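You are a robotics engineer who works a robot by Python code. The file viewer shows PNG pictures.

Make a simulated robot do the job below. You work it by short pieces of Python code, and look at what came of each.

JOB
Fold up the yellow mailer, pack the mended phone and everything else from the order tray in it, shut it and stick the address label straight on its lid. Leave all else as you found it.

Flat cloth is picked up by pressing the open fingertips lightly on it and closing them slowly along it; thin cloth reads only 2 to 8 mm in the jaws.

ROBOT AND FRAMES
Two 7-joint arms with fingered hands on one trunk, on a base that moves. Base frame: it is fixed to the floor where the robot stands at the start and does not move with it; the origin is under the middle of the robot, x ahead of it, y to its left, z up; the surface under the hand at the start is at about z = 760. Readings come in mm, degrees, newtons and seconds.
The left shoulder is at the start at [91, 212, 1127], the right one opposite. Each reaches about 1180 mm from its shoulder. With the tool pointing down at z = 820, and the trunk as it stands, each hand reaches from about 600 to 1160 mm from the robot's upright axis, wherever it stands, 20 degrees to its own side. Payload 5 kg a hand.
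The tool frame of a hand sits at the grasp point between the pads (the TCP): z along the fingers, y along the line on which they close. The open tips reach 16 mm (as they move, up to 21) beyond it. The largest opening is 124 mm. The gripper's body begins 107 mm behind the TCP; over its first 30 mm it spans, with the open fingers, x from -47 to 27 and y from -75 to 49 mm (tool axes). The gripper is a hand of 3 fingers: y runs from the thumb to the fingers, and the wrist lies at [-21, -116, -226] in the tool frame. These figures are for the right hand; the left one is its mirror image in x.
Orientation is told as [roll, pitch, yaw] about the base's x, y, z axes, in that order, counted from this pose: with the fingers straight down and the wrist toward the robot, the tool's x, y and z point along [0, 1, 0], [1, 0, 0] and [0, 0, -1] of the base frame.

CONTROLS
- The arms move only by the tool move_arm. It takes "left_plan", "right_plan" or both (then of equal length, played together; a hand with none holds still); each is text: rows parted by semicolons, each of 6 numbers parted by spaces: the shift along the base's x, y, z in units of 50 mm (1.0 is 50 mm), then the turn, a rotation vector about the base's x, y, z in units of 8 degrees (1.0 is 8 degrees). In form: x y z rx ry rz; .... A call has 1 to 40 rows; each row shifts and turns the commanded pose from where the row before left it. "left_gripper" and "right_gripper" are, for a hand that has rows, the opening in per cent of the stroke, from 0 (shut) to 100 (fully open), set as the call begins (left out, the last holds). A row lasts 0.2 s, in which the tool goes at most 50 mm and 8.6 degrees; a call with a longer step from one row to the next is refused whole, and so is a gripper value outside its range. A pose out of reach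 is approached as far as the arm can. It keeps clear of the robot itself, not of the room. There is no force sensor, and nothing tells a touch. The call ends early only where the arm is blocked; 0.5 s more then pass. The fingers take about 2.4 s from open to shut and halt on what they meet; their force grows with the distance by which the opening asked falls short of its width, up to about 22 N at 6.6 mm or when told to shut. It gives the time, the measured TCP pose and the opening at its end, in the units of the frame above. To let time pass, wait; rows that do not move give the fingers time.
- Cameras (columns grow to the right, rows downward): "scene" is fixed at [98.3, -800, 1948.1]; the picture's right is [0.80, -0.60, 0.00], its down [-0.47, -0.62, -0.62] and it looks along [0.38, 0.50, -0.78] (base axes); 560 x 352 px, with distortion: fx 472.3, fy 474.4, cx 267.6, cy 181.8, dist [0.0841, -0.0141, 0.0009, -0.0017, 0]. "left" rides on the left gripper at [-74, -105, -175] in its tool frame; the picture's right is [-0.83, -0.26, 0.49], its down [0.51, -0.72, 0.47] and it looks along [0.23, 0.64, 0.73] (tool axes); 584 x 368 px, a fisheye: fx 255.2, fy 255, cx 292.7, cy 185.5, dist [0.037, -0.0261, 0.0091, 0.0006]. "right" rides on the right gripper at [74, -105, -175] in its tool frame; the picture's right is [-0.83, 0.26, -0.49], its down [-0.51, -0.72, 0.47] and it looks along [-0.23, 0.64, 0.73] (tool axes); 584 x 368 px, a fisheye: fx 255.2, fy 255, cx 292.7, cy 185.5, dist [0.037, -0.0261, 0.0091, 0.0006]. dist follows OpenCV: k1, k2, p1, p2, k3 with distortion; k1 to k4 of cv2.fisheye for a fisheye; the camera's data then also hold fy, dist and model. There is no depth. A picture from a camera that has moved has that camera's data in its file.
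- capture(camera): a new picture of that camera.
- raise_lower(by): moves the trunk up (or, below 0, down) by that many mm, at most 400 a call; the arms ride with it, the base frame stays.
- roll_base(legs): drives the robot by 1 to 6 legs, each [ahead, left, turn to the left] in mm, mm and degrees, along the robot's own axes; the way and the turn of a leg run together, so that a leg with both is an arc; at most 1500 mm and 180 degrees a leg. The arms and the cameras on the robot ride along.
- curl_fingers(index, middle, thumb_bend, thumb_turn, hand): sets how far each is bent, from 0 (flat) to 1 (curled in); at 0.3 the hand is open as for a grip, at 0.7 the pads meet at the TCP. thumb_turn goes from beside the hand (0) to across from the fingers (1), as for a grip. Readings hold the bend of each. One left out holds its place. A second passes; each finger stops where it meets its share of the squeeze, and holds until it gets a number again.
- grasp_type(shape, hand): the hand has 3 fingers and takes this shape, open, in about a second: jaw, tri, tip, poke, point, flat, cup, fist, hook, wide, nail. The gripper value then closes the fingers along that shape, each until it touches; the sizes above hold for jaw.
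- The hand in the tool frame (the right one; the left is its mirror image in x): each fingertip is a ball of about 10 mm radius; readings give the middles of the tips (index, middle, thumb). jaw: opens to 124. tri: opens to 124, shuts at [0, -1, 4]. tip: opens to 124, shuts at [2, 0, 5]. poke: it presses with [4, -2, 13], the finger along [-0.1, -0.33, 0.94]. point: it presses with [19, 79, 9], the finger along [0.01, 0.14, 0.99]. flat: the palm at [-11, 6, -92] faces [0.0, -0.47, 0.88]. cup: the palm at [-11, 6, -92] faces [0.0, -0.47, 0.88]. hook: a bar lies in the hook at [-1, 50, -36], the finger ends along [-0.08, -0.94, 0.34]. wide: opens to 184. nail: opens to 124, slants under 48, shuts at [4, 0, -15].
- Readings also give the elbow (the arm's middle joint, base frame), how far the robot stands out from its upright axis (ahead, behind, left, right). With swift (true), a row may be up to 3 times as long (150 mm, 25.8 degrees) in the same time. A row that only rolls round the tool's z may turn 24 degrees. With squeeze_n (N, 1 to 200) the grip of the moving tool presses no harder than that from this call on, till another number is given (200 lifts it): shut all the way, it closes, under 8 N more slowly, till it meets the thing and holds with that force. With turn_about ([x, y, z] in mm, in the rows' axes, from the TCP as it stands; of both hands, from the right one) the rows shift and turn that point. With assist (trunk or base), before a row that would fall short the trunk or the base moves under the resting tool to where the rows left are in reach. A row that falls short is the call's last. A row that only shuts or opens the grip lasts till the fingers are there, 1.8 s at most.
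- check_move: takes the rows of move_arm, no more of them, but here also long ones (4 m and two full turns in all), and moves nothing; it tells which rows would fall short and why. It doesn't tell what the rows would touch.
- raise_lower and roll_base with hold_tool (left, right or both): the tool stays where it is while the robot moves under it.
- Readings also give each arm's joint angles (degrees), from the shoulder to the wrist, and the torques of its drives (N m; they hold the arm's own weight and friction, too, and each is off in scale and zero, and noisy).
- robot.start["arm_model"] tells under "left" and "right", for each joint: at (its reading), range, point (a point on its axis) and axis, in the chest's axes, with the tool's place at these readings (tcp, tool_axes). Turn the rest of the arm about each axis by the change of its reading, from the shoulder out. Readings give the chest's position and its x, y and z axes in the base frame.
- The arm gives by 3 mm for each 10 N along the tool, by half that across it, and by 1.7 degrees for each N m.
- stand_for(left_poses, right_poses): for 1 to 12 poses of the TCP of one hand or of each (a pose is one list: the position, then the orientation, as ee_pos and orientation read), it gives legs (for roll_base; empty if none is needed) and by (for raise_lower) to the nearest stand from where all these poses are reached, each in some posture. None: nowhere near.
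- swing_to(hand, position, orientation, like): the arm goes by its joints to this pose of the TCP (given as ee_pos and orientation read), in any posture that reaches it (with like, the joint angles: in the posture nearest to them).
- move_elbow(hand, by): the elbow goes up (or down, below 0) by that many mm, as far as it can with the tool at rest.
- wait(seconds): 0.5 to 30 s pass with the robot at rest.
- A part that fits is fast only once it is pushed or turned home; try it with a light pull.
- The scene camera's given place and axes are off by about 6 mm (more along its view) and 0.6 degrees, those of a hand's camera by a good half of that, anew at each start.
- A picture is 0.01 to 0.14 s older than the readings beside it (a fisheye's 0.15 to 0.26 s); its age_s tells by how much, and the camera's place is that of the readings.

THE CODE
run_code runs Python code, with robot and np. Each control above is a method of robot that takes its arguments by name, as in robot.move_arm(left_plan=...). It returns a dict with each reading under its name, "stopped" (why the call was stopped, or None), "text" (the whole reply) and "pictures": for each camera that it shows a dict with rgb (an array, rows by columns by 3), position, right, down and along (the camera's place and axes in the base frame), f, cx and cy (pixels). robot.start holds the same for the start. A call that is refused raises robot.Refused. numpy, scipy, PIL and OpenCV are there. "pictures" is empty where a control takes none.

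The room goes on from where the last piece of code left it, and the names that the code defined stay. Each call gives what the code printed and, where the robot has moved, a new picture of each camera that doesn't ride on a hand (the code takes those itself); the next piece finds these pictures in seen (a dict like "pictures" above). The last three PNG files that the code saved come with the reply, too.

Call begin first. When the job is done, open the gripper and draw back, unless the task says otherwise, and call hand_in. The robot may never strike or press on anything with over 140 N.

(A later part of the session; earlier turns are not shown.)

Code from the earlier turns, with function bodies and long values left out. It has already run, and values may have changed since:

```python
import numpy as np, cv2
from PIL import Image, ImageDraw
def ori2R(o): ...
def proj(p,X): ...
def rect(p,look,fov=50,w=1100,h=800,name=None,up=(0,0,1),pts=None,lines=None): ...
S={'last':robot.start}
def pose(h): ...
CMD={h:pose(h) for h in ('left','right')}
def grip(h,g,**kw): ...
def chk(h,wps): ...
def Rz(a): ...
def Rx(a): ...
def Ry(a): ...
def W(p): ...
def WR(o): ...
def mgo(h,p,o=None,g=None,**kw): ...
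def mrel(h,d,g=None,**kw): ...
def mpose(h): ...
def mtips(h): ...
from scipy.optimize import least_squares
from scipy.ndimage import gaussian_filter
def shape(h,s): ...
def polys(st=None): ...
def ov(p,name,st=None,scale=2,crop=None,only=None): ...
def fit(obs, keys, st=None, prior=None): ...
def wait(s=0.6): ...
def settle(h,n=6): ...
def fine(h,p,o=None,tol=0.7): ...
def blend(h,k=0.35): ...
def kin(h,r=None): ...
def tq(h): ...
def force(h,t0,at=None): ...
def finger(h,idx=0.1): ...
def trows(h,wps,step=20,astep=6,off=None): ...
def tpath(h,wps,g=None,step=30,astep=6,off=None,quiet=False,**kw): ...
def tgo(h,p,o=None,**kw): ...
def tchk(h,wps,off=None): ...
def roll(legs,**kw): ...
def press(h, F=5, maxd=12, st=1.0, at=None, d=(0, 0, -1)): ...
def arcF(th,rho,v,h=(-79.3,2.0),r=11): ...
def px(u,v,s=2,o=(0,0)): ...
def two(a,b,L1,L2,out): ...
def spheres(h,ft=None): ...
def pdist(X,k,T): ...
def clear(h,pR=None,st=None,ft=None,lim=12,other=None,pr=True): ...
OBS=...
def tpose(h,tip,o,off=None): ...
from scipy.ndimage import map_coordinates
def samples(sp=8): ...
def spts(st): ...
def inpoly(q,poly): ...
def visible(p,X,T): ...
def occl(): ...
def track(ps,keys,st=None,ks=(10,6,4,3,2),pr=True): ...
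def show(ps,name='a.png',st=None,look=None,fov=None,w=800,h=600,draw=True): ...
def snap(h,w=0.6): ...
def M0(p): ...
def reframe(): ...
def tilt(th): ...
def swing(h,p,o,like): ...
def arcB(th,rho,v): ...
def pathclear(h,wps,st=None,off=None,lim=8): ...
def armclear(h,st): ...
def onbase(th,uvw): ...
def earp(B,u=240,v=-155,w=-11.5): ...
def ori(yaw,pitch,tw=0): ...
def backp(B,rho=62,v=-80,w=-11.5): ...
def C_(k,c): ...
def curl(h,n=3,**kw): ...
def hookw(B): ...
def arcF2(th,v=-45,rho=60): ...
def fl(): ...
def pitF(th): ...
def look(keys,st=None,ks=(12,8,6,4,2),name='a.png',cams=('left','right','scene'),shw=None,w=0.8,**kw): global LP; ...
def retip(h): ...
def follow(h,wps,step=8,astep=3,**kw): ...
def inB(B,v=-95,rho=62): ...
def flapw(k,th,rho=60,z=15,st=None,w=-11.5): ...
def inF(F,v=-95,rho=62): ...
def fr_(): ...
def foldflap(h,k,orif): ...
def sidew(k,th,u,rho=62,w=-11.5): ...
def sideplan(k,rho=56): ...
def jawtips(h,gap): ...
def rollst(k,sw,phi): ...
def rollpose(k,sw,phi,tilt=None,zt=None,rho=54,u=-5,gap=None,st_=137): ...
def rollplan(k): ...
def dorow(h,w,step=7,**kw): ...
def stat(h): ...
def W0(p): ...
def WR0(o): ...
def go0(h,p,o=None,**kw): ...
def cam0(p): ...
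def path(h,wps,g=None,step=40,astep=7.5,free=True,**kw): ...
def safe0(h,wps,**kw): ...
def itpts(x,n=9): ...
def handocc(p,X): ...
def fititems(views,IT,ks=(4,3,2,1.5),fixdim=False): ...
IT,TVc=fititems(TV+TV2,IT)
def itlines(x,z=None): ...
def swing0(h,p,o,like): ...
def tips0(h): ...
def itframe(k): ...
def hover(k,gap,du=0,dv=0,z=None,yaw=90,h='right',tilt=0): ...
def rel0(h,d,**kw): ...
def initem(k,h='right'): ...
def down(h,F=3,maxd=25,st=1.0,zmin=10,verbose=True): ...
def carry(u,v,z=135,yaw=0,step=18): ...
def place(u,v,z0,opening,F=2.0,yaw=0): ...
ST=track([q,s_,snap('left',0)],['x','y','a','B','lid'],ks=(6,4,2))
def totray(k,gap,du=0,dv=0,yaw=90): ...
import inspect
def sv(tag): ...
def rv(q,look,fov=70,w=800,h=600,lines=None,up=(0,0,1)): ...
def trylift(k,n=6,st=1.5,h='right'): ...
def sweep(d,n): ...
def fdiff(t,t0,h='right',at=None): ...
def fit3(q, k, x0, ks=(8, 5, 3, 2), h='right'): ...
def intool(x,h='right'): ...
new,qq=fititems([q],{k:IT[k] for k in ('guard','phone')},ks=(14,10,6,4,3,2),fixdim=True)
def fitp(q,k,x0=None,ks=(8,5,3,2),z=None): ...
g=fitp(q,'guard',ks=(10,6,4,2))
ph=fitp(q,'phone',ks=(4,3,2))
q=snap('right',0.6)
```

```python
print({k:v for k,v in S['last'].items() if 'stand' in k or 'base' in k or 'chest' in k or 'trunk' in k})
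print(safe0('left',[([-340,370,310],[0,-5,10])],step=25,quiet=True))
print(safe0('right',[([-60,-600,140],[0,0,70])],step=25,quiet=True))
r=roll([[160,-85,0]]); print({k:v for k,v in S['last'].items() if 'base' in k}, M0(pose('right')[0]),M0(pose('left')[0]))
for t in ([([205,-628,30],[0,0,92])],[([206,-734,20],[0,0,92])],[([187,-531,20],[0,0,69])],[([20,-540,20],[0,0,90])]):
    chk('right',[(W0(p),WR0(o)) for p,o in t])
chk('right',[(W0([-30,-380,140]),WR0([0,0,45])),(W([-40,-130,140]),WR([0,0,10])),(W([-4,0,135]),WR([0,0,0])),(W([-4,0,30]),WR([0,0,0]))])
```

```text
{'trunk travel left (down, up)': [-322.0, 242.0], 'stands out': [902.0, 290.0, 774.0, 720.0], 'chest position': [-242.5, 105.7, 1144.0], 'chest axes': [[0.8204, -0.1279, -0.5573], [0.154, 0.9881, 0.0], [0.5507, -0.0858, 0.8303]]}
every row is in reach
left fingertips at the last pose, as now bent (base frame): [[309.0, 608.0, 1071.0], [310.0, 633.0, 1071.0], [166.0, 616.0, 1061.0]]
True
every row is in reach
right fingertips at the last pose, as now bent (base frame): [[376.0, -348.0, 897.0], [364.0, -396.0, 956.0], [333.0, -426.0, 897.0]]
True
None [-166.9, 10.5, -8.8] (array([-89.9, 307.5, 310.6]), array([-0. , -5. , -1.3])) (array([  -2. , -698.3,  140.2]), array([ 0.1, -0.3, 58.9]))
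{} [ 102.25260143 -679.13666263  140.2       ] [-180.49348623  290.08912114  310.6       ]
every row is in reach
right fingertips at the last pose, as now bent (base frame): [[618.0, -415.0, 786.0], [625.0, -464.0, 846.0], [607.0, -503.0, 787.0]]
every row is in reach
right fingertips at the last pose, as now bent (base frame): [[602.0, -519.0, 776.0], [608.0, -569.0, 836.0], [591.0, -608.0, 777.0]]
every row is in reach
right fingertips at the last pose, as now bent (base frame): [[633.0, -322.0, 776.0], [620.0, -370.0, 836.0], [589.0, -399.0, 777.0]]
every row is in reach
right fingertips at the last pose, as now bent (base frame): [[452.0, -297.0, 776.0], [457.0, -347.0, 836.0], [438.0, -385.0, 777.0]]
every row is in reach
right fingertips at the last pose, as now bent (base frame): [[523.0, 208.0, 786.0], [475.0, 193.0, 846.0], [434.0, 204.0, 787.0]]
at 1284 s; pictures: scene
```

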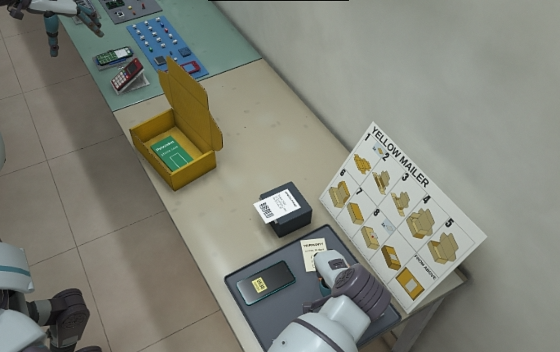

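```python
safe0('right',[([90,-700,75],[0,0,20])],step=25,astep=6,quiet=True)
q=snap('right',0.6)
for k in ('cable','warr','phone'): n_=fitp(q,k,ks=(5,3,2)); print(k,IT[k],n_); IT[k]=n_
rect(q,W0([150,-620,5]),fov=80,name='b.png',lines=sum([itlines(IT[k]) for k in IT],[]))
p_,o_=hover('guard',69,25,0,z=40,yaw=90); safe0('right',[(p_,o_)],step=20,astep=6,quiet=True)
q=snap('right',0.6); g=fitp(q,'guard',ks=(5,3,2)); print(IT['guard'],g); IT['guard']=g
rect(q,W0([50,-720,5]),fov=70,name='a.png',lines=itlines(g)); print(initem('guard'),S['last']['right_finger_gap'])
```

```text
every row is in reach
right fingertips at the last pose, as now bent (base frame): [[530.0, -502.0, 831.0], [485.0, -524.0, 891.0], [443.0, -519.0, 832.0]]
cable [201.5, -628.1, 0.5, 97.0, 58.9, 13.0] [201.1, -626.8, 0.6, 97.0, 58.9, 13.0]
warr [186.9, -531.2, 68.8, 101.5, 71.5, 4.9] [186.1, -527.3, 69.0, 101.5, 71.5, 4.9]
phone [24.8, -538.5, 1.4, 150.2, 73.5, 9.8] [22.1, -539.0, 0.7, 150.2, 73.5, 9.8]
every row is in reach
right fingertips at the last pose, as now bent (base frame): [[471.0, -481.0, 797.0], [480.0, -530.0, 857.0], [464.0, -569.0, 798.0]]
[47.9, -719.5, 3.9, 165, 83, 7.2] [46.9, -720.1, 4.2, 165, 83, 7.2]
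[[27.2, 45.4, 36.5], [40.5, -3.0, 96.4], [28.2, -44.0, 37.2]] 69.7
at 1291 s; pictures: scene, b.png, a.png
```

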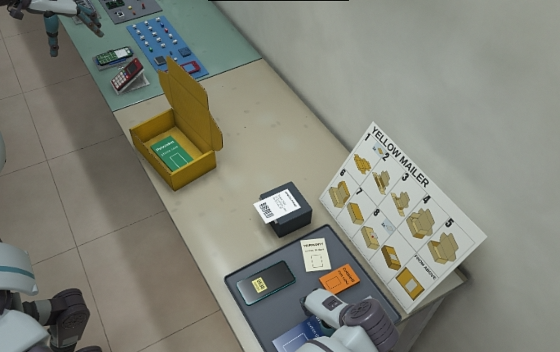

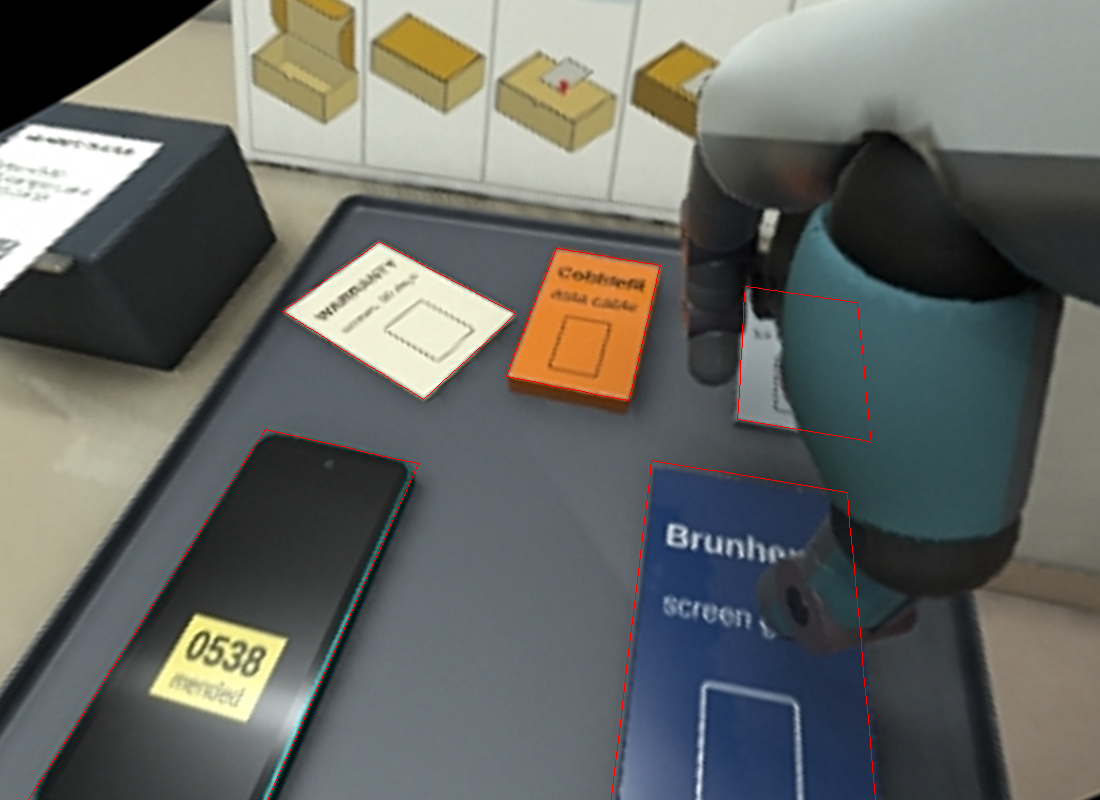

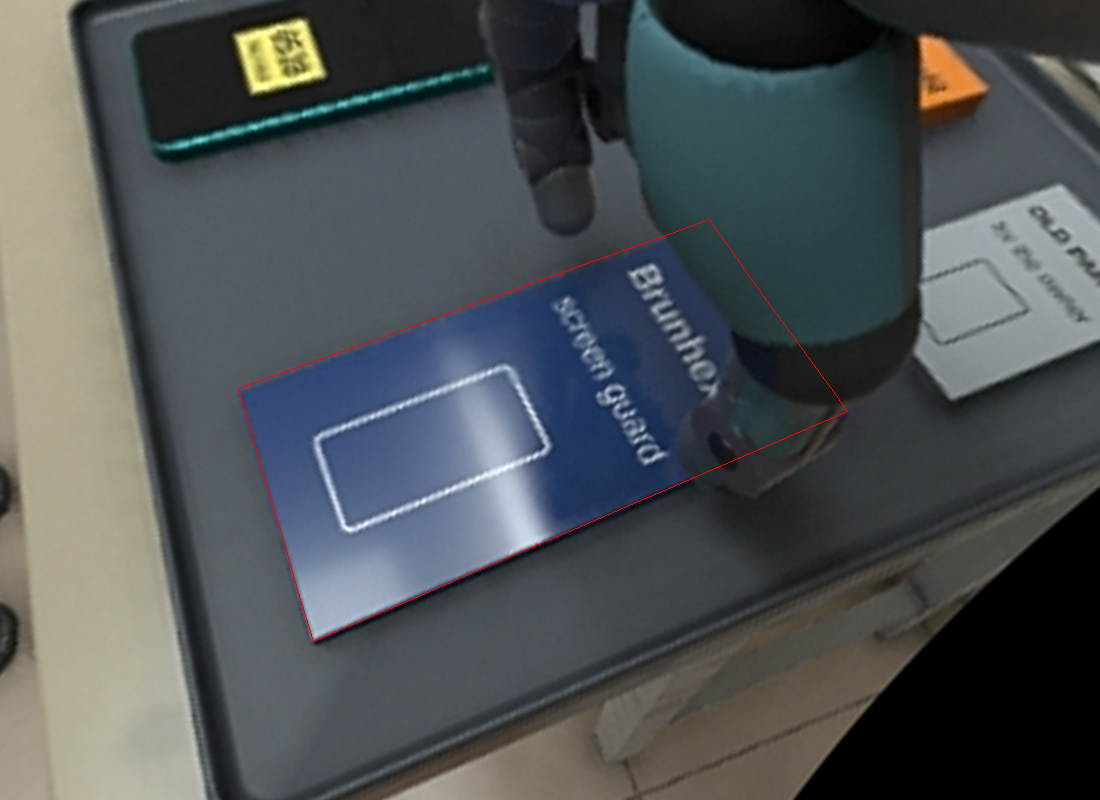

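```python
def tp(k,h='right'): t=initem(k,h); return (S['last'][h+'_finger_gap'],t[0],t[2])
p_,o_=hover('guard',69,24,-0.5,z=24,yaw=90); go0('right',p_,o_,step=8,quiet=True); print(tp('guard'))
down('right',2.5,maxd=12,st=1.0,zmin=9); print(tp('guard'))
rel0('right',[0,0,-3.5],g=65/1.24,step=2,free=False,quiet=True); print(tp('guard'),force('right',S['t0right'],pose('right')[0]))
rel0('right',[0,0,-1.5],g=0,squeeze_n=4,step=0.5,free=False,quiet=True); wait(1.0); print(tp('guard'),force('right',S['t0right'],pose('right')[0]),S['last']['right_fingertips'])
zc=M0(CMD['right'][0])[2]
for i in range(6):
    rel0('right',[0,0,2],free=False,quiet=True); print(tp('guard'),force('right',S['t0right'],pose('right')[0]))
    if S['last']['right_finger_gap']<50: break
qb=snap('right',0.5); xb,ln=fit3(qb,'guard',[47,-720,13,0,-4,4]); print(xb,zc)
rect(qb,W0([50,-720,5]),fov=70,name='a.png',lines=itlines(IT['guard']))
```

```text
(69.7, [25.1, 43.7, 21.0], [27.1, -45.7, 22.1])
down [(21.1, 0.3), (20.1, 1.1), (19.1, 2.5), (18.1, 4.2)] tips z [16.4 76.1 18.9]
(69.7, [24.3, 43.4, 16.4], [23.9, -45.3, 18.9])
(68.2, [23.9, 40.4, 18.3], [25.4, -40.5, 18.4]) [ 1.  -0.   7.9]
(65.1, [24.3, 39.2, 19.5], [25.2, -41.0, 20.2]) [-0.3  0.4  9.6] [[0.6, 40.4, -0.7], [-13.5, -4.2, -67.7], [0.2, -39.8, -0.8]]
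(65.1, [24.0, 39.3, 19.6], [24.9, -40.9, 20.3]) [1.7 0.7 5. ]
(65.1, [24.7, 38.8, 19.8], [25.7, -41.9, 20.6]) [0.3 0.4 2.5]
(65.0, [25.1, 39.3, 19.7], [26.0, -41.7, 20.6]) [0.7 0.  0.2]
(64.9, [25.5, 38.9, 20.6], [25.9, -43.3, 21.4]) [ 0.1 -0.  -0.3]
(64.6, [24.8, 38.8, 22.2], [25.0, -44.6, 22.7]) [ 0.7  0.3 -1.4]
(64.6, [23.9, 38.6, 24.9], [24.1, -44.8, 25.4]) [ 0.6  0.  -0.5]
[  43.9 -719.7    9.5    1.2   -2.5    4. ] 13.139999999999873
at 1303 s; pictures: scene, a.png
```

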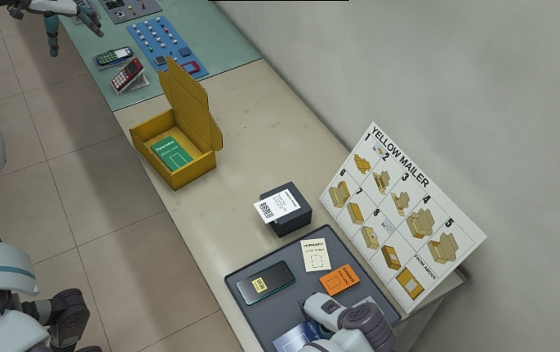

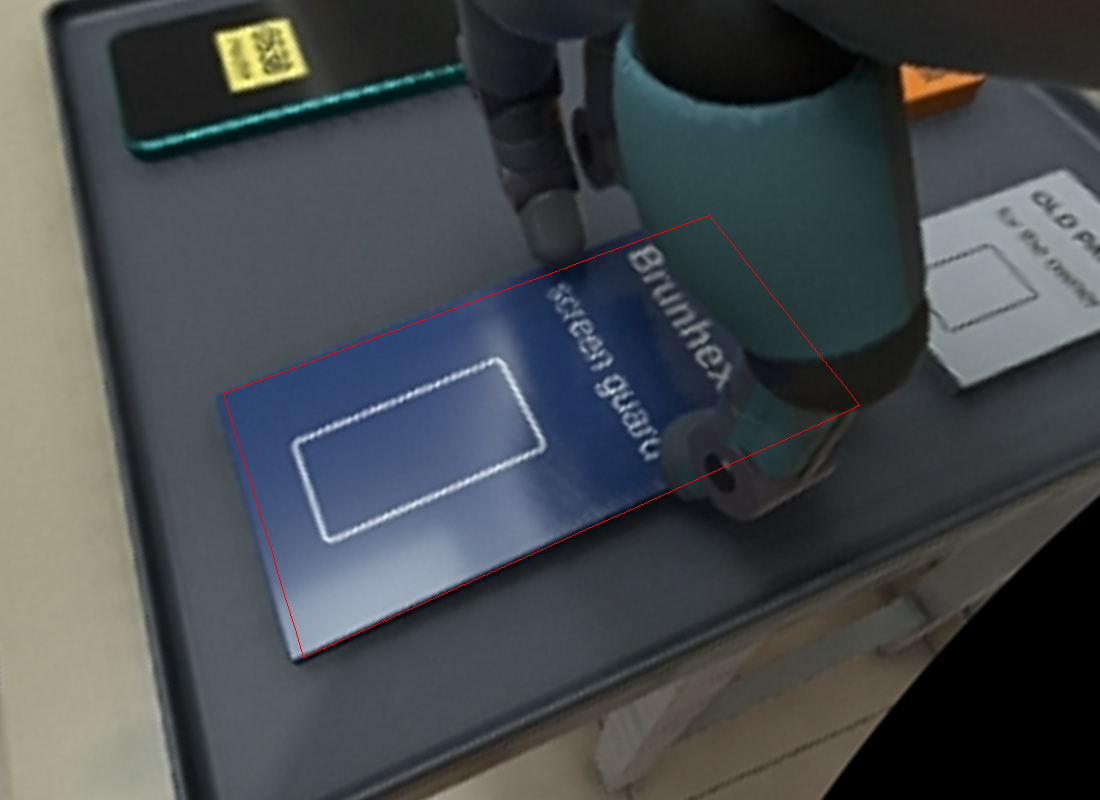

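```python
def oo(yaw,pitch=0): return Rz(yaw)@Ry(pitch)@ori2R([0,0,90])
path('right',[(W0([74,-645,29]),WR0(oo(4,-4.5))),(W0([90,-636,35]),WR0(oo(4,-7.5)))],step=10,astep=2,free=False,quiet=True); print(S['last']['right_finger_gap'])
if S['last']['right_finger_gap']>55:
    path('right',[(W0([160,-629,37]),WR0(oo(2.5,-8.5))),(W0([200,-627,36]),WR0(oo(1,-5))),(W0([200,-627,32]),WR0(oo(1,0)))],step=8,astep=2,free=False,quiet=True); print(S['last']['right_finger_gap'],tips0('right'))
q=snap('right',0.5); xb,ln=fit3(q,'guard',[175,-627,19,0,0,1]); print(xb)
rect(q,W0([175,-627,15]),fov=75,name='a.png',lines=ln)
```

```text
64.6
64.1 [[ 199.4 -588.2   33.6]
 [ 213.4 -632.4   98.5]
 [ 200.6 -670.3   33.7]]
[ 1.734e+02 -6.262e+02  1.830e+01  1.600e+00 -7.000e-01  1.000e-01]
at 1310 s; pictures: scene, a.png
```

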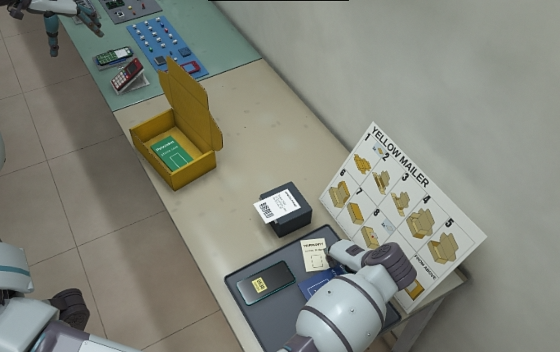

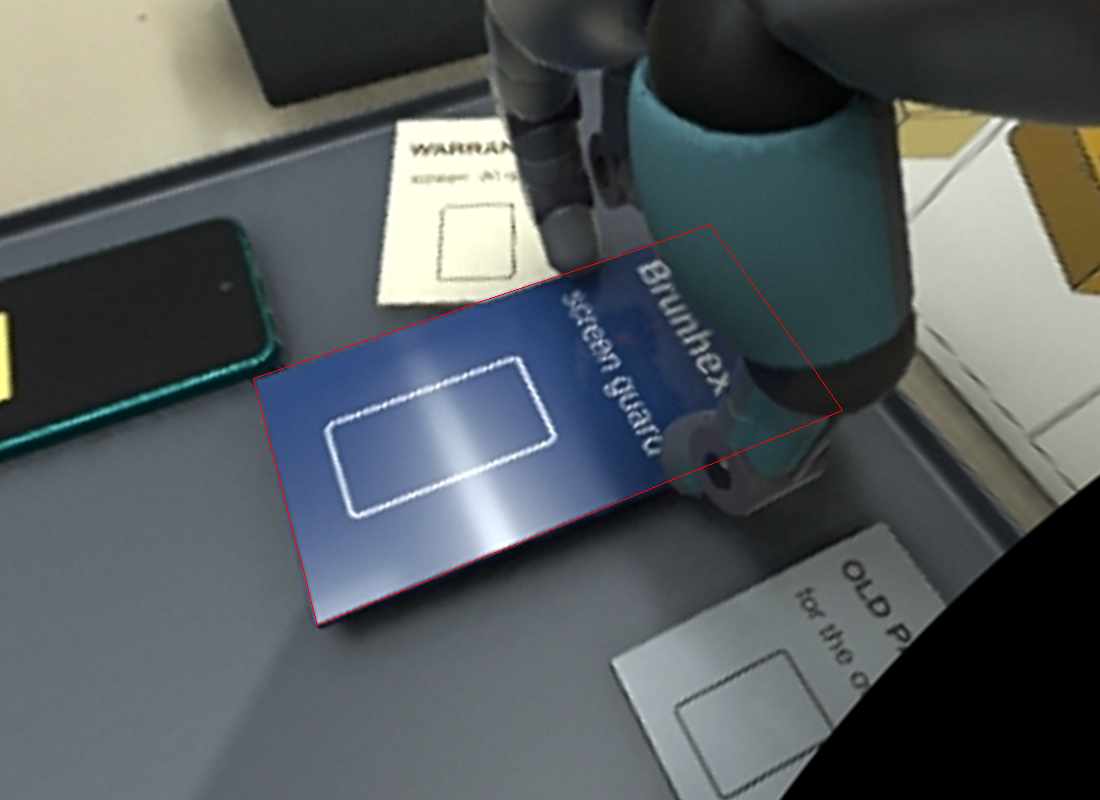

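```python
grip('right',76/1.24,quiet=True,squeeze_n=22); wait(0.6); rel0('right',[-28,0,30],step=10,quiet=True)
shape('right','jaw'); settle('right'); grip('right',90/1.24,quiet=True)
IT['guard']=[173.4,-626.2,0.1,165,83,19.2]
q=snap('right',0.6); g=fitp(q,'guard',ks=(5,3,2)); print(g); IT['guard']=g
p_,o_=hover('guard',90,-2,-0.5,z=30,yaw=90); go0('right',p_,o_,step=8,quiet=True); print(initem('guard'))
down('right',1.5,maxd=14,st=0.8,zmin=18); print(initem('guard'))
q=snap('right',0.5); rect(q,W0([175,-627,15]),fov=75,name='a.png',lines=itlines(g))
```

```text
jaw [0.31, 0.32, 0.32, 0.97] [[8.3, 69.9, 3.6], [-16.2, 68.0, 5.1], [0.7, -70.5, 3.3]] 120.4
right [0.31, 0.3, 0.3, 0.97] [[8.0, 68.6, 4.8], [-15.1, 71.8, 5.2], [-0.1, -72.0, 1.8]] 123.1
[174.5, -627.4, 1.0, 165, 83, 19.2]
[[-10.7, 54.1, 24.3], [14.2, 54.4, 24.7], [-1.3, -56.9, 26.3]]
down [(27.5, -0.3), (26.7, -0.5), (25.9, -0.0), (25.1, -0.1), (24.3, 1.0), (23.5, 2.5)] tips z [18.4 18.7 20. ]
[[-9.3, 53.0, 18.4], [15.6, 53.2, 18.7], [-0.1, -58.0, 20.0]]
at 1323 s; pictures: scene, a.png
```

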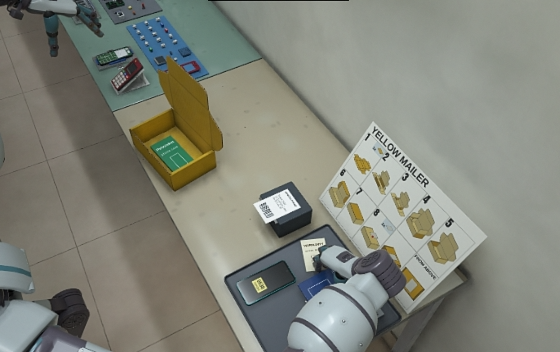

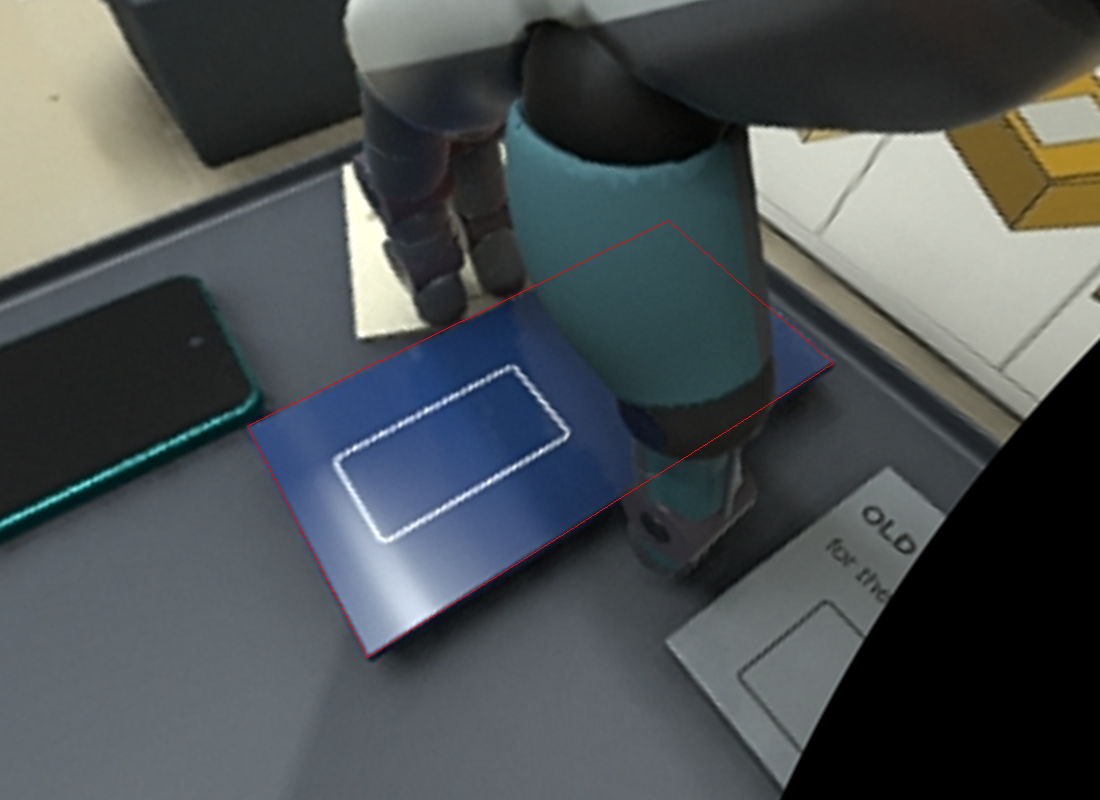

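```python
c=M0(CMD['right'][0]); Rg=Rz(1.0)@Rx(1.3)@ori2R([0,0,90])
go0('right',c+[-0.5,1.0,-0.3],Rg,free=False,quiet=True); print(initem('guard'))
grip('right',0,quiet=True,squeeze_n=6); wait(1.2); print(S['last']['right_finger_gap'],initem('guard'))
rel0('right',[0,0,10],step=3,free=False,quiet=True); print(S['last']['right_finger_gap'],S['last']['right_fingertips'])
q=snap('right',0.5); x1,ln=fit3(q,'guard',[174.5,-627,29,0,0,1]); print(x1,intool(x1))
wait(6); print(S['last']['right_finger_gap'],S['last']['right_fingertips'])
q=snap('right',0.5); x2,ln=fit3(q,'guard',x1); print(x2,intool(x2))
rect(q,W0([175,-627,15]),fov=75,name='a.png',lines=ln)
```

```text
[[-11.1, 54.7, 20.5], [13.8, 53.6, 21.0], [-1.7, -56.4, 19.5]]
78.6 [[-10.3, 46.0, 19.6], [14.5, 48.5, 19.9], [-2.5, -50.9, 18.6]]
78.8 [[8.6, 46.6, 5.3], [-15.8, 47.6, 5.3], [0.6, -50.3, 4.1]]
[ 174.5 -631.5   35.4   -5.1    2.1    1.8] (array([-2.1, -3.1, -3.2]), array([-0.03,  0.11, -0.99]))
78.8 [[8.6, 46.6, 5.3], [-15.8, 47.6, 5.3], [0.6, -50.3, 4.1]]
[ 174.5 -631.6   35.3   -5.1    2.2    1.8] (array([-2.2, -3.2, -3.1]), array([-0.03,  0.11, -0.99]))
at 1335 s; pictures: scene, a.png
```

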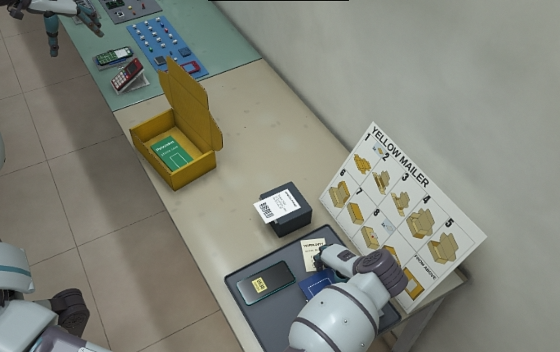

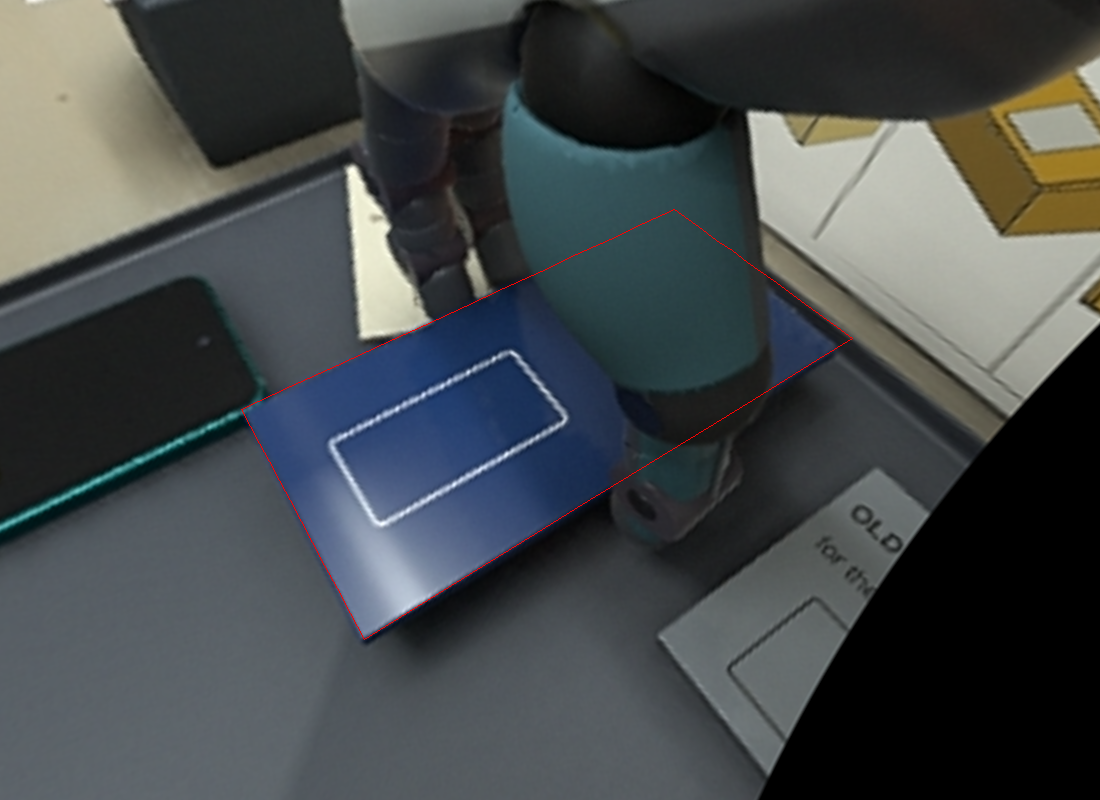

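```python
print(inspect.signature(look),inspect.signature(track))
carry(-8,0,z=135,yaw=0,step=16)
q=snap('right',0.6)
show([q],'a.png',ST,look=W([0,0,40]),fov=85,w=1100,h=800)
print(S['last']['right_finger_gap'],ST)
```

```text
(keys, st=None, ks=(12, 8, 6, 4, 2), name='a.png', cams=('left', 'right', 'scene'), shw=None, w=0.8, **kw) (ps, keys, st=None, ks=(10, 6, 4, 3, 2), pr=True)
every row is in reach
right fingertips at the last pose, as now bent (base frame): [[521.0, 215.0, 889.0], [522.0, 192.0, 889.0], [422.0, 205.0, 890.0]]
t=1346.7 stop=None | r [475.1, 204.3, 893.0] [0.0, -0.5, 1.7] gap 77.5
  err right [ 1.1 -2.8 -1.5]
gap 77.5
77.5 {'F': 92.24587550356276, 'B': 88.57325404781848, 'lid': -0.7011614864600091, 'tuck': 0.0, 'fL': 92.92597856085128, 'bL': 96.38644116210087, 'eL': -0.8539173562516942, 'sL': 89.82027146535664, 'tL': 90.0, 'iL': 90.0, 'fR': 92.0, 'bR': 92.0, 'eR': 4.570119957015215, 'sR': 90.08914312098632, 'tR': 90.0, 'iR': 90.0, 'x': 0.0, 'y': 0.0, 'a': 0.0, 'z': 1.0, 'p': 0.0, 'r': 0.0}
at 1347 s; pictures: scene, a.png
```

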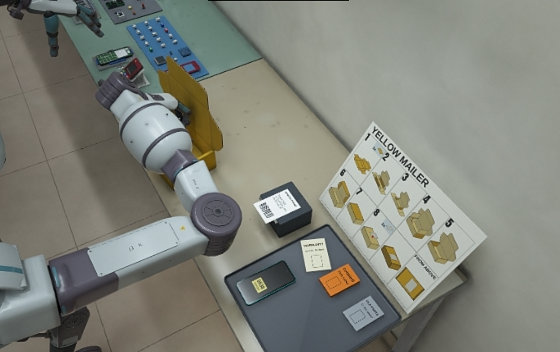

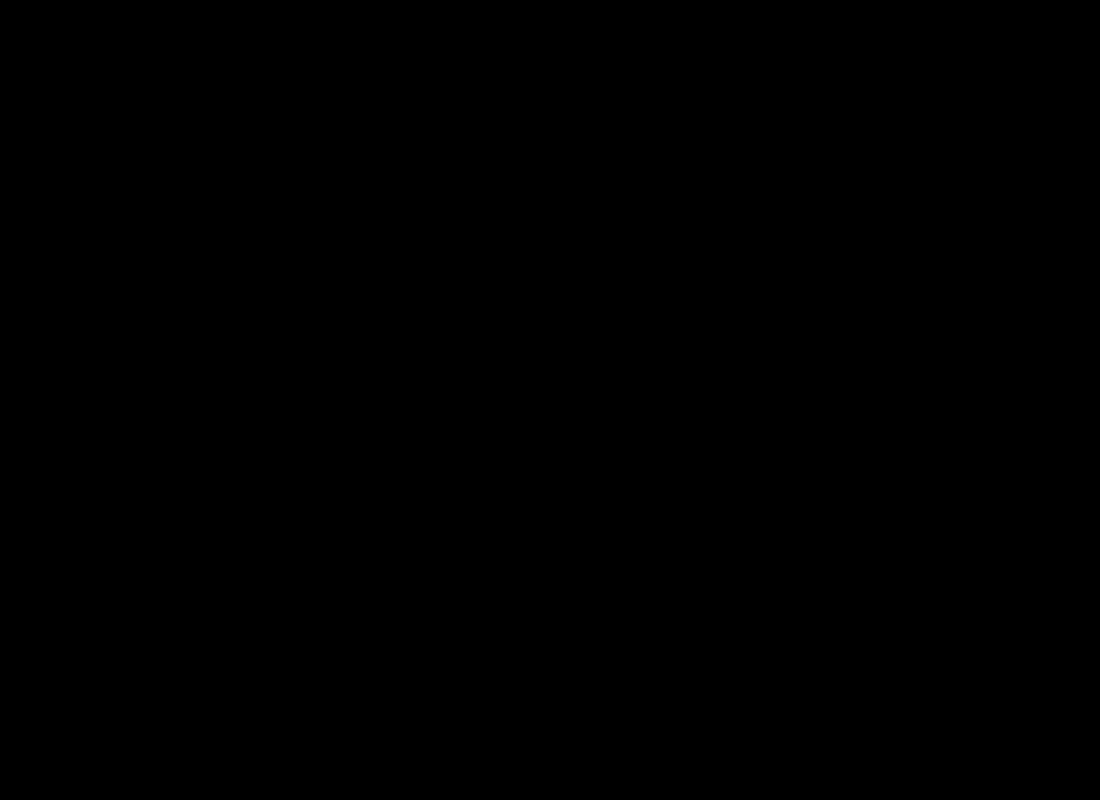

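```python
st,ps=(lambda r:(r[0],r[1]) if isinstance(r,tuple) else (r,None))(track([q],['x','y','a'],dict(ST),ks=(6,4,3,2)))
print({k:round(float(st[k]),1) for k in 'xya'})
show([q],'a.png',ST,look=[0,0,40],fov=85,w=1100,h=800)
print(mpose('right'),mtips('right'))
```

```text
{'x': -1.1, 'y': -0.4, 'a': -0.0} med 0.3
{'x': -1.1, 'y': -0.4, 'a': -0.0}
(array([ -7. ,  -2.9, 133.4]), array([ 0.1, -0.5, -0.1])) [[ 40.3   5.  128.7]
 [ 40.6 -19.6 129.1]
 [-59.9  -2.4 129.2]]
at 1347 s; pictures: a.png
```

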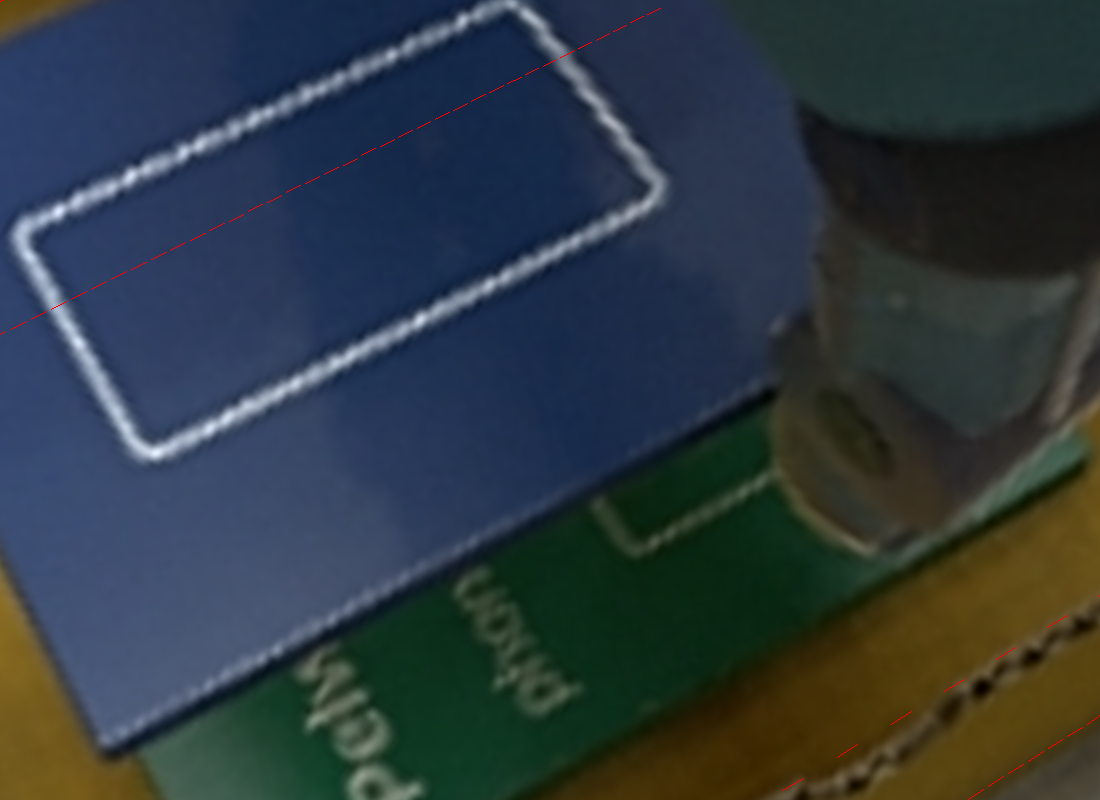

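```python
mgo('right',[-5.5,2,100],[0,0,0],step=10,quiet=True); print(S['last']['right_finger_gap'])
mgo('right',[-5.5,2,30],[0,0,0],step=8,quiet=True); print(S['last']['right_finger_gap'],mtips('right'))
down('right',1.5,maxd=10,st=1.0,zmin=21); print(mtips('right'))
grip('right',86.5/1.24,quiet=True,squeeze_n=22); wait(0.8); print('open',S['last']['right_finger_gap'])
mrel('right',[0,0,22],step=5,free=False,quiet=True); 
q=snap('right',0.5); rect(q,W([0,0,20]),fov=80,name='b.png')
blend('right',0.7); mgo('right',[-12,0,135],step=15,quiet=True)
q=snap('right',0.6); track([q],['x','y','a'],dict(ST),ks=(6,4,3,2)); rect(q,W([0,0,20]),fov=70,name='a.png')
```

```text
77.5
77.5 [[ 42.5   9.8  24.4]
 [ 42.7 -14.8  24.8]
 [-57.7   2.5  26.2]]
down [(26.9, -0.1), (25.9, 1.7)] tips z [21.1 21.5 21.9]
[[ 42.3   8.3  21.1]
 [ 42.6 -16.3  21.5]
 [-55.6   0.7  21.9]]
open 87.6
{'x': -2.3, 'y': 0.1, 'a': 0.1} med 0.3
at 1359 s; pictures: scene, b.png, a.png
```

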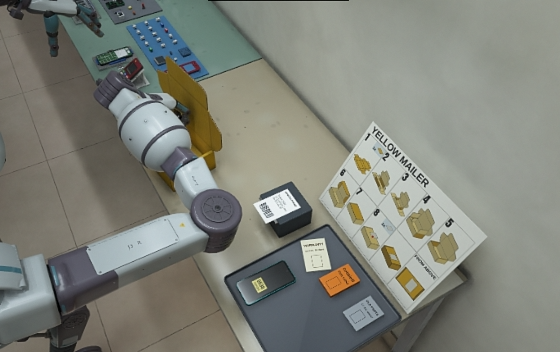

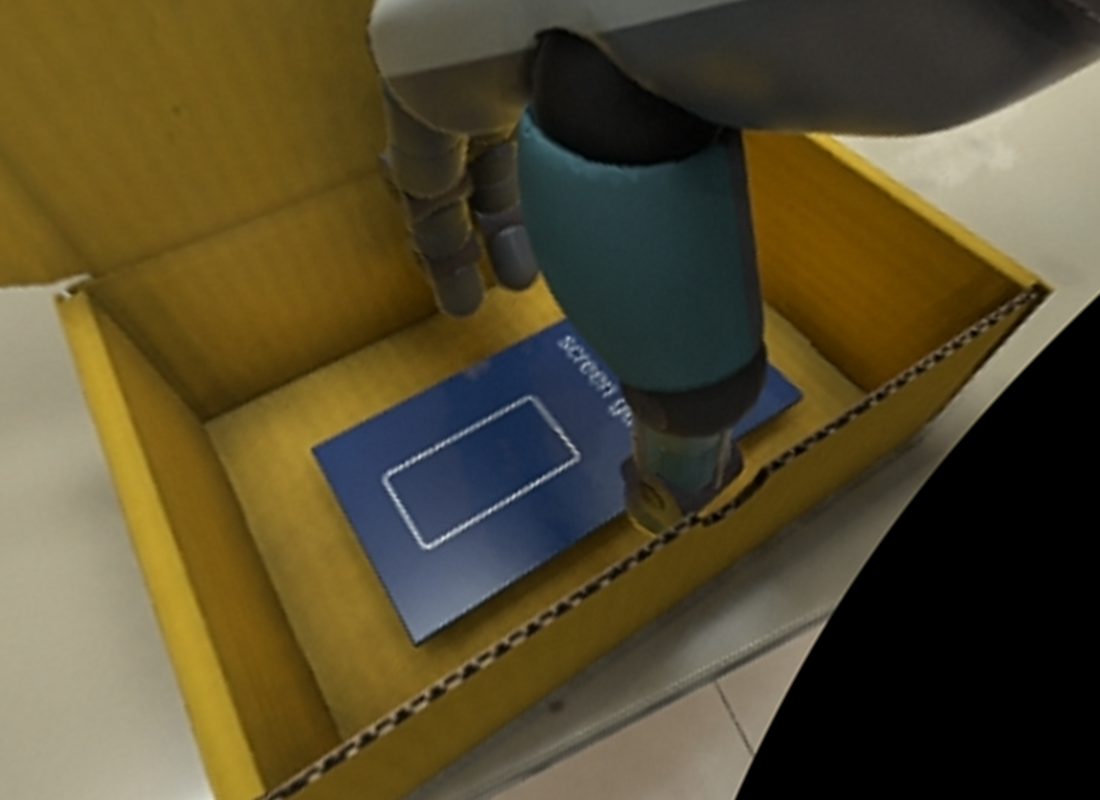

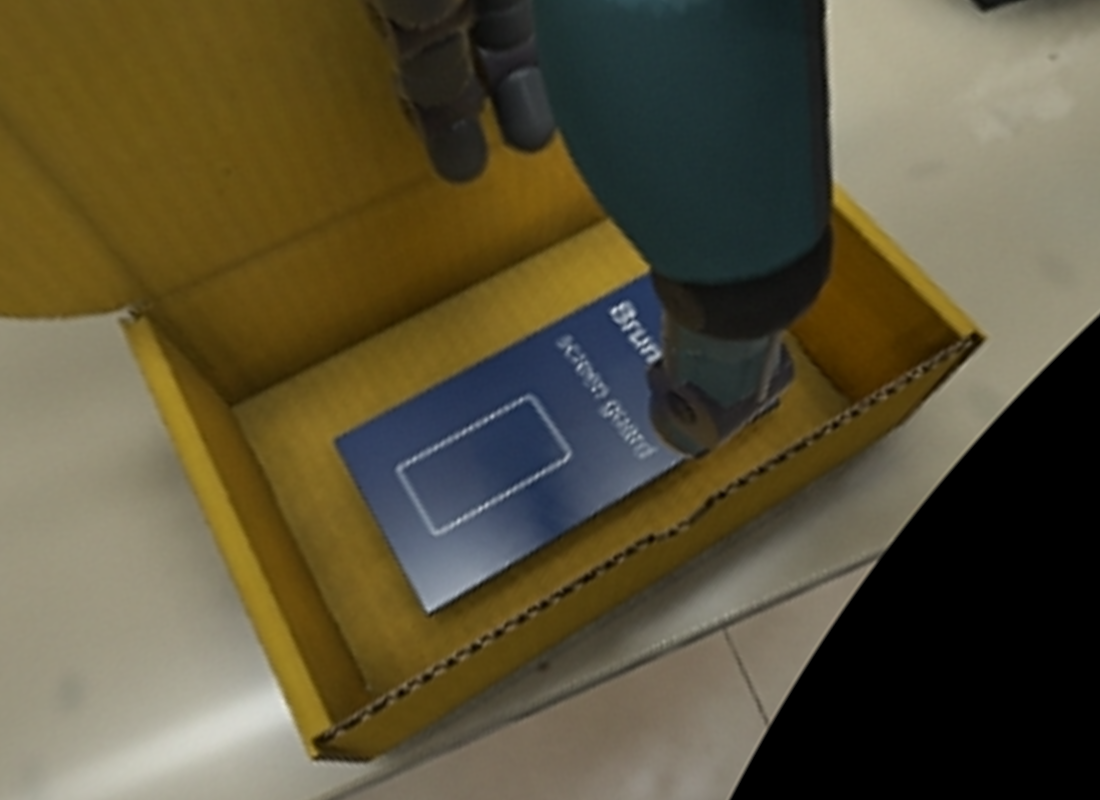

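```python
ST['x']=-1.8; reframe()
def back(k,gap,du=0,dv=0,yaw=90,z=None):
    p_,o_=hover(k,gap,du,dv,z=z,yaw=yaw)
    path('right',[(W0([-30,-380,150]),WR0([0,0,50])),(W0([p_[0],p_[1]-15,115]),WR0(o_)),(W0(p_),WR0(o_))],g=gap/1.24,step=25,astep=6,quiet=True)
    q=snap('right',0.6); n_=fitp(q,k,ks=(5,3,2)); print(k,IT[k],'->',n_); IT[k]=n_; return q
q=back('phone',82,z=45)
c_=fitp(q,'cable',ks=(5,3,2)); print(c_)
p_,o_=hover('phone',82,-2,-0.5,z=26,yaw=90); go0('right',p_,o_,step=8,quiet=True)
down('right',2.5,maxd=12,st=1.0,zmin=12); print(initem('phone'))
grip('right',71/1.24,quiet=True,squeeze_n=22); wait(0.6); print(S['last']['right_finger_gap'],initem('phone'))
c=M0(CMD['right'][0]); print(c)
path('right',[(W0([c[0]+25,-630,c[2]+0.3]),WR0(oo(1))),(W0([70,-629,c[2]+0.3]),WR0(oo(1)))],step=7,free=False,quiet=True); print(S['last']['right_finger_gap'],tips0('right'),force('right',S['t0right'],pose('right')[0]))
grip('right',80/1.24,quiet=True); wait(0.5); rel0('right',[0,0,25],step=8,quiet=True)
IT['phone'][:3]=[72,-628.5,1]
q=snap('right',0.6); IT['phone']=fitp(q,'phone',ks=(8,5,3,2)); print(IT['phone'])
rect(q,W0([90,-627,10]),fov=80,name='a.png',lines=itlines(IT['phone'])+itlines(IT['cable']))
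```

```text
frame [-34.    5.8] 11.3
phone [22.1, -539.0, 0.7, 150.2, 73.5, 9.8] -> [24.4, -538.6, 0.7, 150.2, 73.5, 9.8]
[204.8, -627.2, 0.5, 97.0, 58.9, 13.0]
down [(23.0, 0.2), (22.0, 0.1), (21.0, -0.7), (20.0, -0.7), (19.0, 0.6), (18.0, 3.2)] tips z [15.3 15.2 15.4]
[[-9.1, 51.1, 15.3], [13.7, 48.8, 15.2], [-1.7, -52.1, 15.4]]
68.1 [[-9.7, 42.7, 16.0], [14.6, 42.9, 15.5], [-1.0, -46.0, 16.7]]
[  22.99469087 -539.15741547   18.035     ]
69.2 [[  59.1 -585.3   17. ]
 [  84.2 -585.4   15.6]
 [  68.7 -675.4   16.8]] [-0.8  1.3  2.7]
[71.0, -629.4, -0.4, 150.2, 73.5, 9.8]
at 1379 s; pictures: scene, a.png
```

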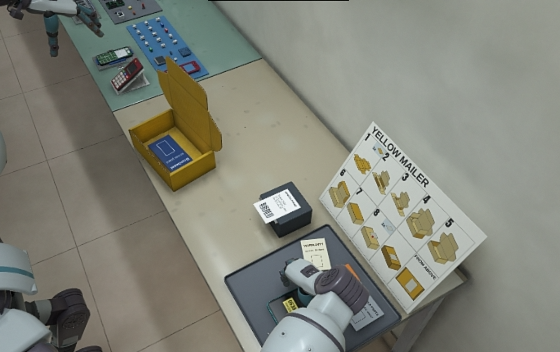

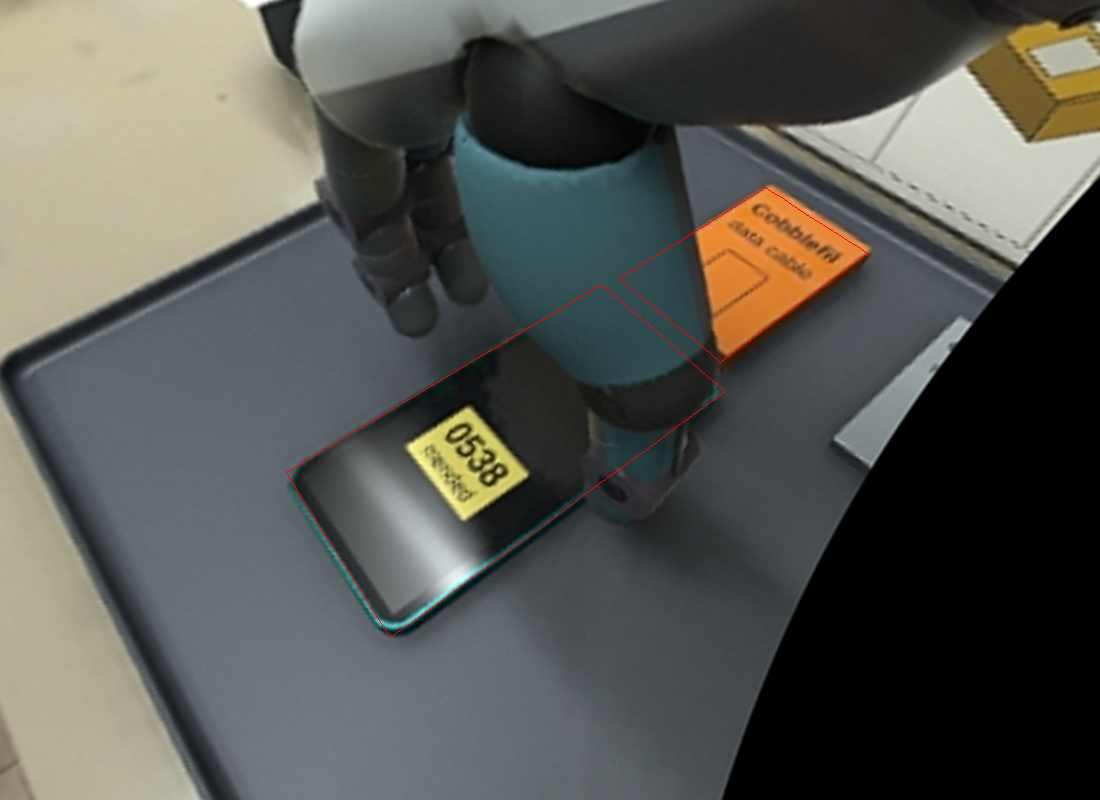

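```python
rel0('right',[30,0,20],step=12,quiet=True); shape('right','nail'); settle('right'); grip('right',75/1.24,quiet=True); wait(0.5)
p_,o_=hover('phone',75,54,0.3,z=25,yaw=90); go0('right',p_,o_,step=10,quiet=True); print(tp('phone'))
down('right',2.5,maxd=12,st=1.0,zmin=12); print(tp('phone'))
F=lambda:force('right',S['t0right'],pose('right')[0])
rel0('right',[0,0,-3],g=67/1.24,step=1,free=False,quiet=True); print(tp('phone'),F())
rel0('right',[0,0,-3],g=62/1.24,step=1,free=False,quiet=True); print(tp('phone'),F())
rel0('right',[0,0,-1.5],g=0,squeeze_n=8,step=0.5,free=False,quiet=True); wait(1.0); print(tp('phone'),F(),S['last']['right_fingertips'],M0(CMD['right'][0]))
qa=snap('right',0.5)
for i in range(7):
    rel0('right',[0,0,2],free=False,quiet=True); print(tp('phone'),F())
    if S['last']['right_finger_gap']<50: break
qb=snap('right',0.5)
Image.fromarray(np.hstack([rv(q,W0([100,-629,5]),fov=65,lines=itlines(IT['phone'])) for q in (qa,qb)])).save('a.png')
```

```text
nail [0.3, 0.9, 0.35, 0.97] [[0.3, 71.6, 3.0], [-13.2, -5.3, -50.5], [0.7, -72.3, 2.2]] 116.2
right [0.3, 0.93, 0.34, 0.97] [[-0.2, 70.4, 3.2], [-13.3, -5.4, -56.9], [0.7, -72.3, 2.2]] 116.3
(75.7, [54.4, 47.4, 19.0], [54.9, -49.1, 20.5])
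down [(21.8, -1.0), (20.8, 0.1), (19.8, -0.2), (18.8, 1.5), (17.8, 1.8), (16.8, 4.6)] tips z [16.1 77.1 16.7]
(76.5, [54.4, 45.7, 16.1], [54.4, -49.3, 16.7])
  err right [0.6 0.9 6.8]
(70.7, [54.5, 43.9, 16.7], [55.5, -43.7, 18.1]) [ 0.4 -0.5  8.9]
  err right [0.3 0.8 8.2]
(70.7, [53.2, 42.2, 16.3], [55.3, -43.8, 16.5]) [ 0.1 -0.9 13.6]
  err right [0.6 0.8 9.7]
(70.7, [53.4, 42.3, 16.2], [55.6, -43.8, 16.6]) [-1.6 -1.1 15.1] [[1.1, 41.6, 2.5], [-12.5, -4.1, -65.0], [-0.5, -44.5, 2.7]] [ 125.31927212 -629.96454411    9.325     ]
  err right [0.3 0.8 7.7]
(70.7, [53.1, 42.2, 16.2], [55.3, -43.8, 16.6]) [-0.3 -0.9 13.8]
(70.7, [54.5, 43.3, 15.3], [54.8, -44.1, 16.6]) [ 1.2 -0.5  7.9]
(70.7, [54.1, 42.7, 15.4], [54.8, -44.0, 16.7]) [ 1.5 -0.7  6.4]
(70.7, [54.3, 43.7, 16.1], [55.0, -43.0, 17.4]) [ 1.1 -0.5  3.6]
(70.7, [54.0, 41.9, 16.3], [55.0, -44.8, 17.6]) [ 1.2 -0.1  2.4]
(70.7, [52.5, 41.1, 18.3], [52.6, -44.2, 18.6]) [ 0.3 -0.2  1.7]
(70.7, [52.4, 41.0, 18.8], [52.5, -44.3, 19.1]) [1.4 0.1 0.1]
at 1400 s; pictures: scene, a.png
```

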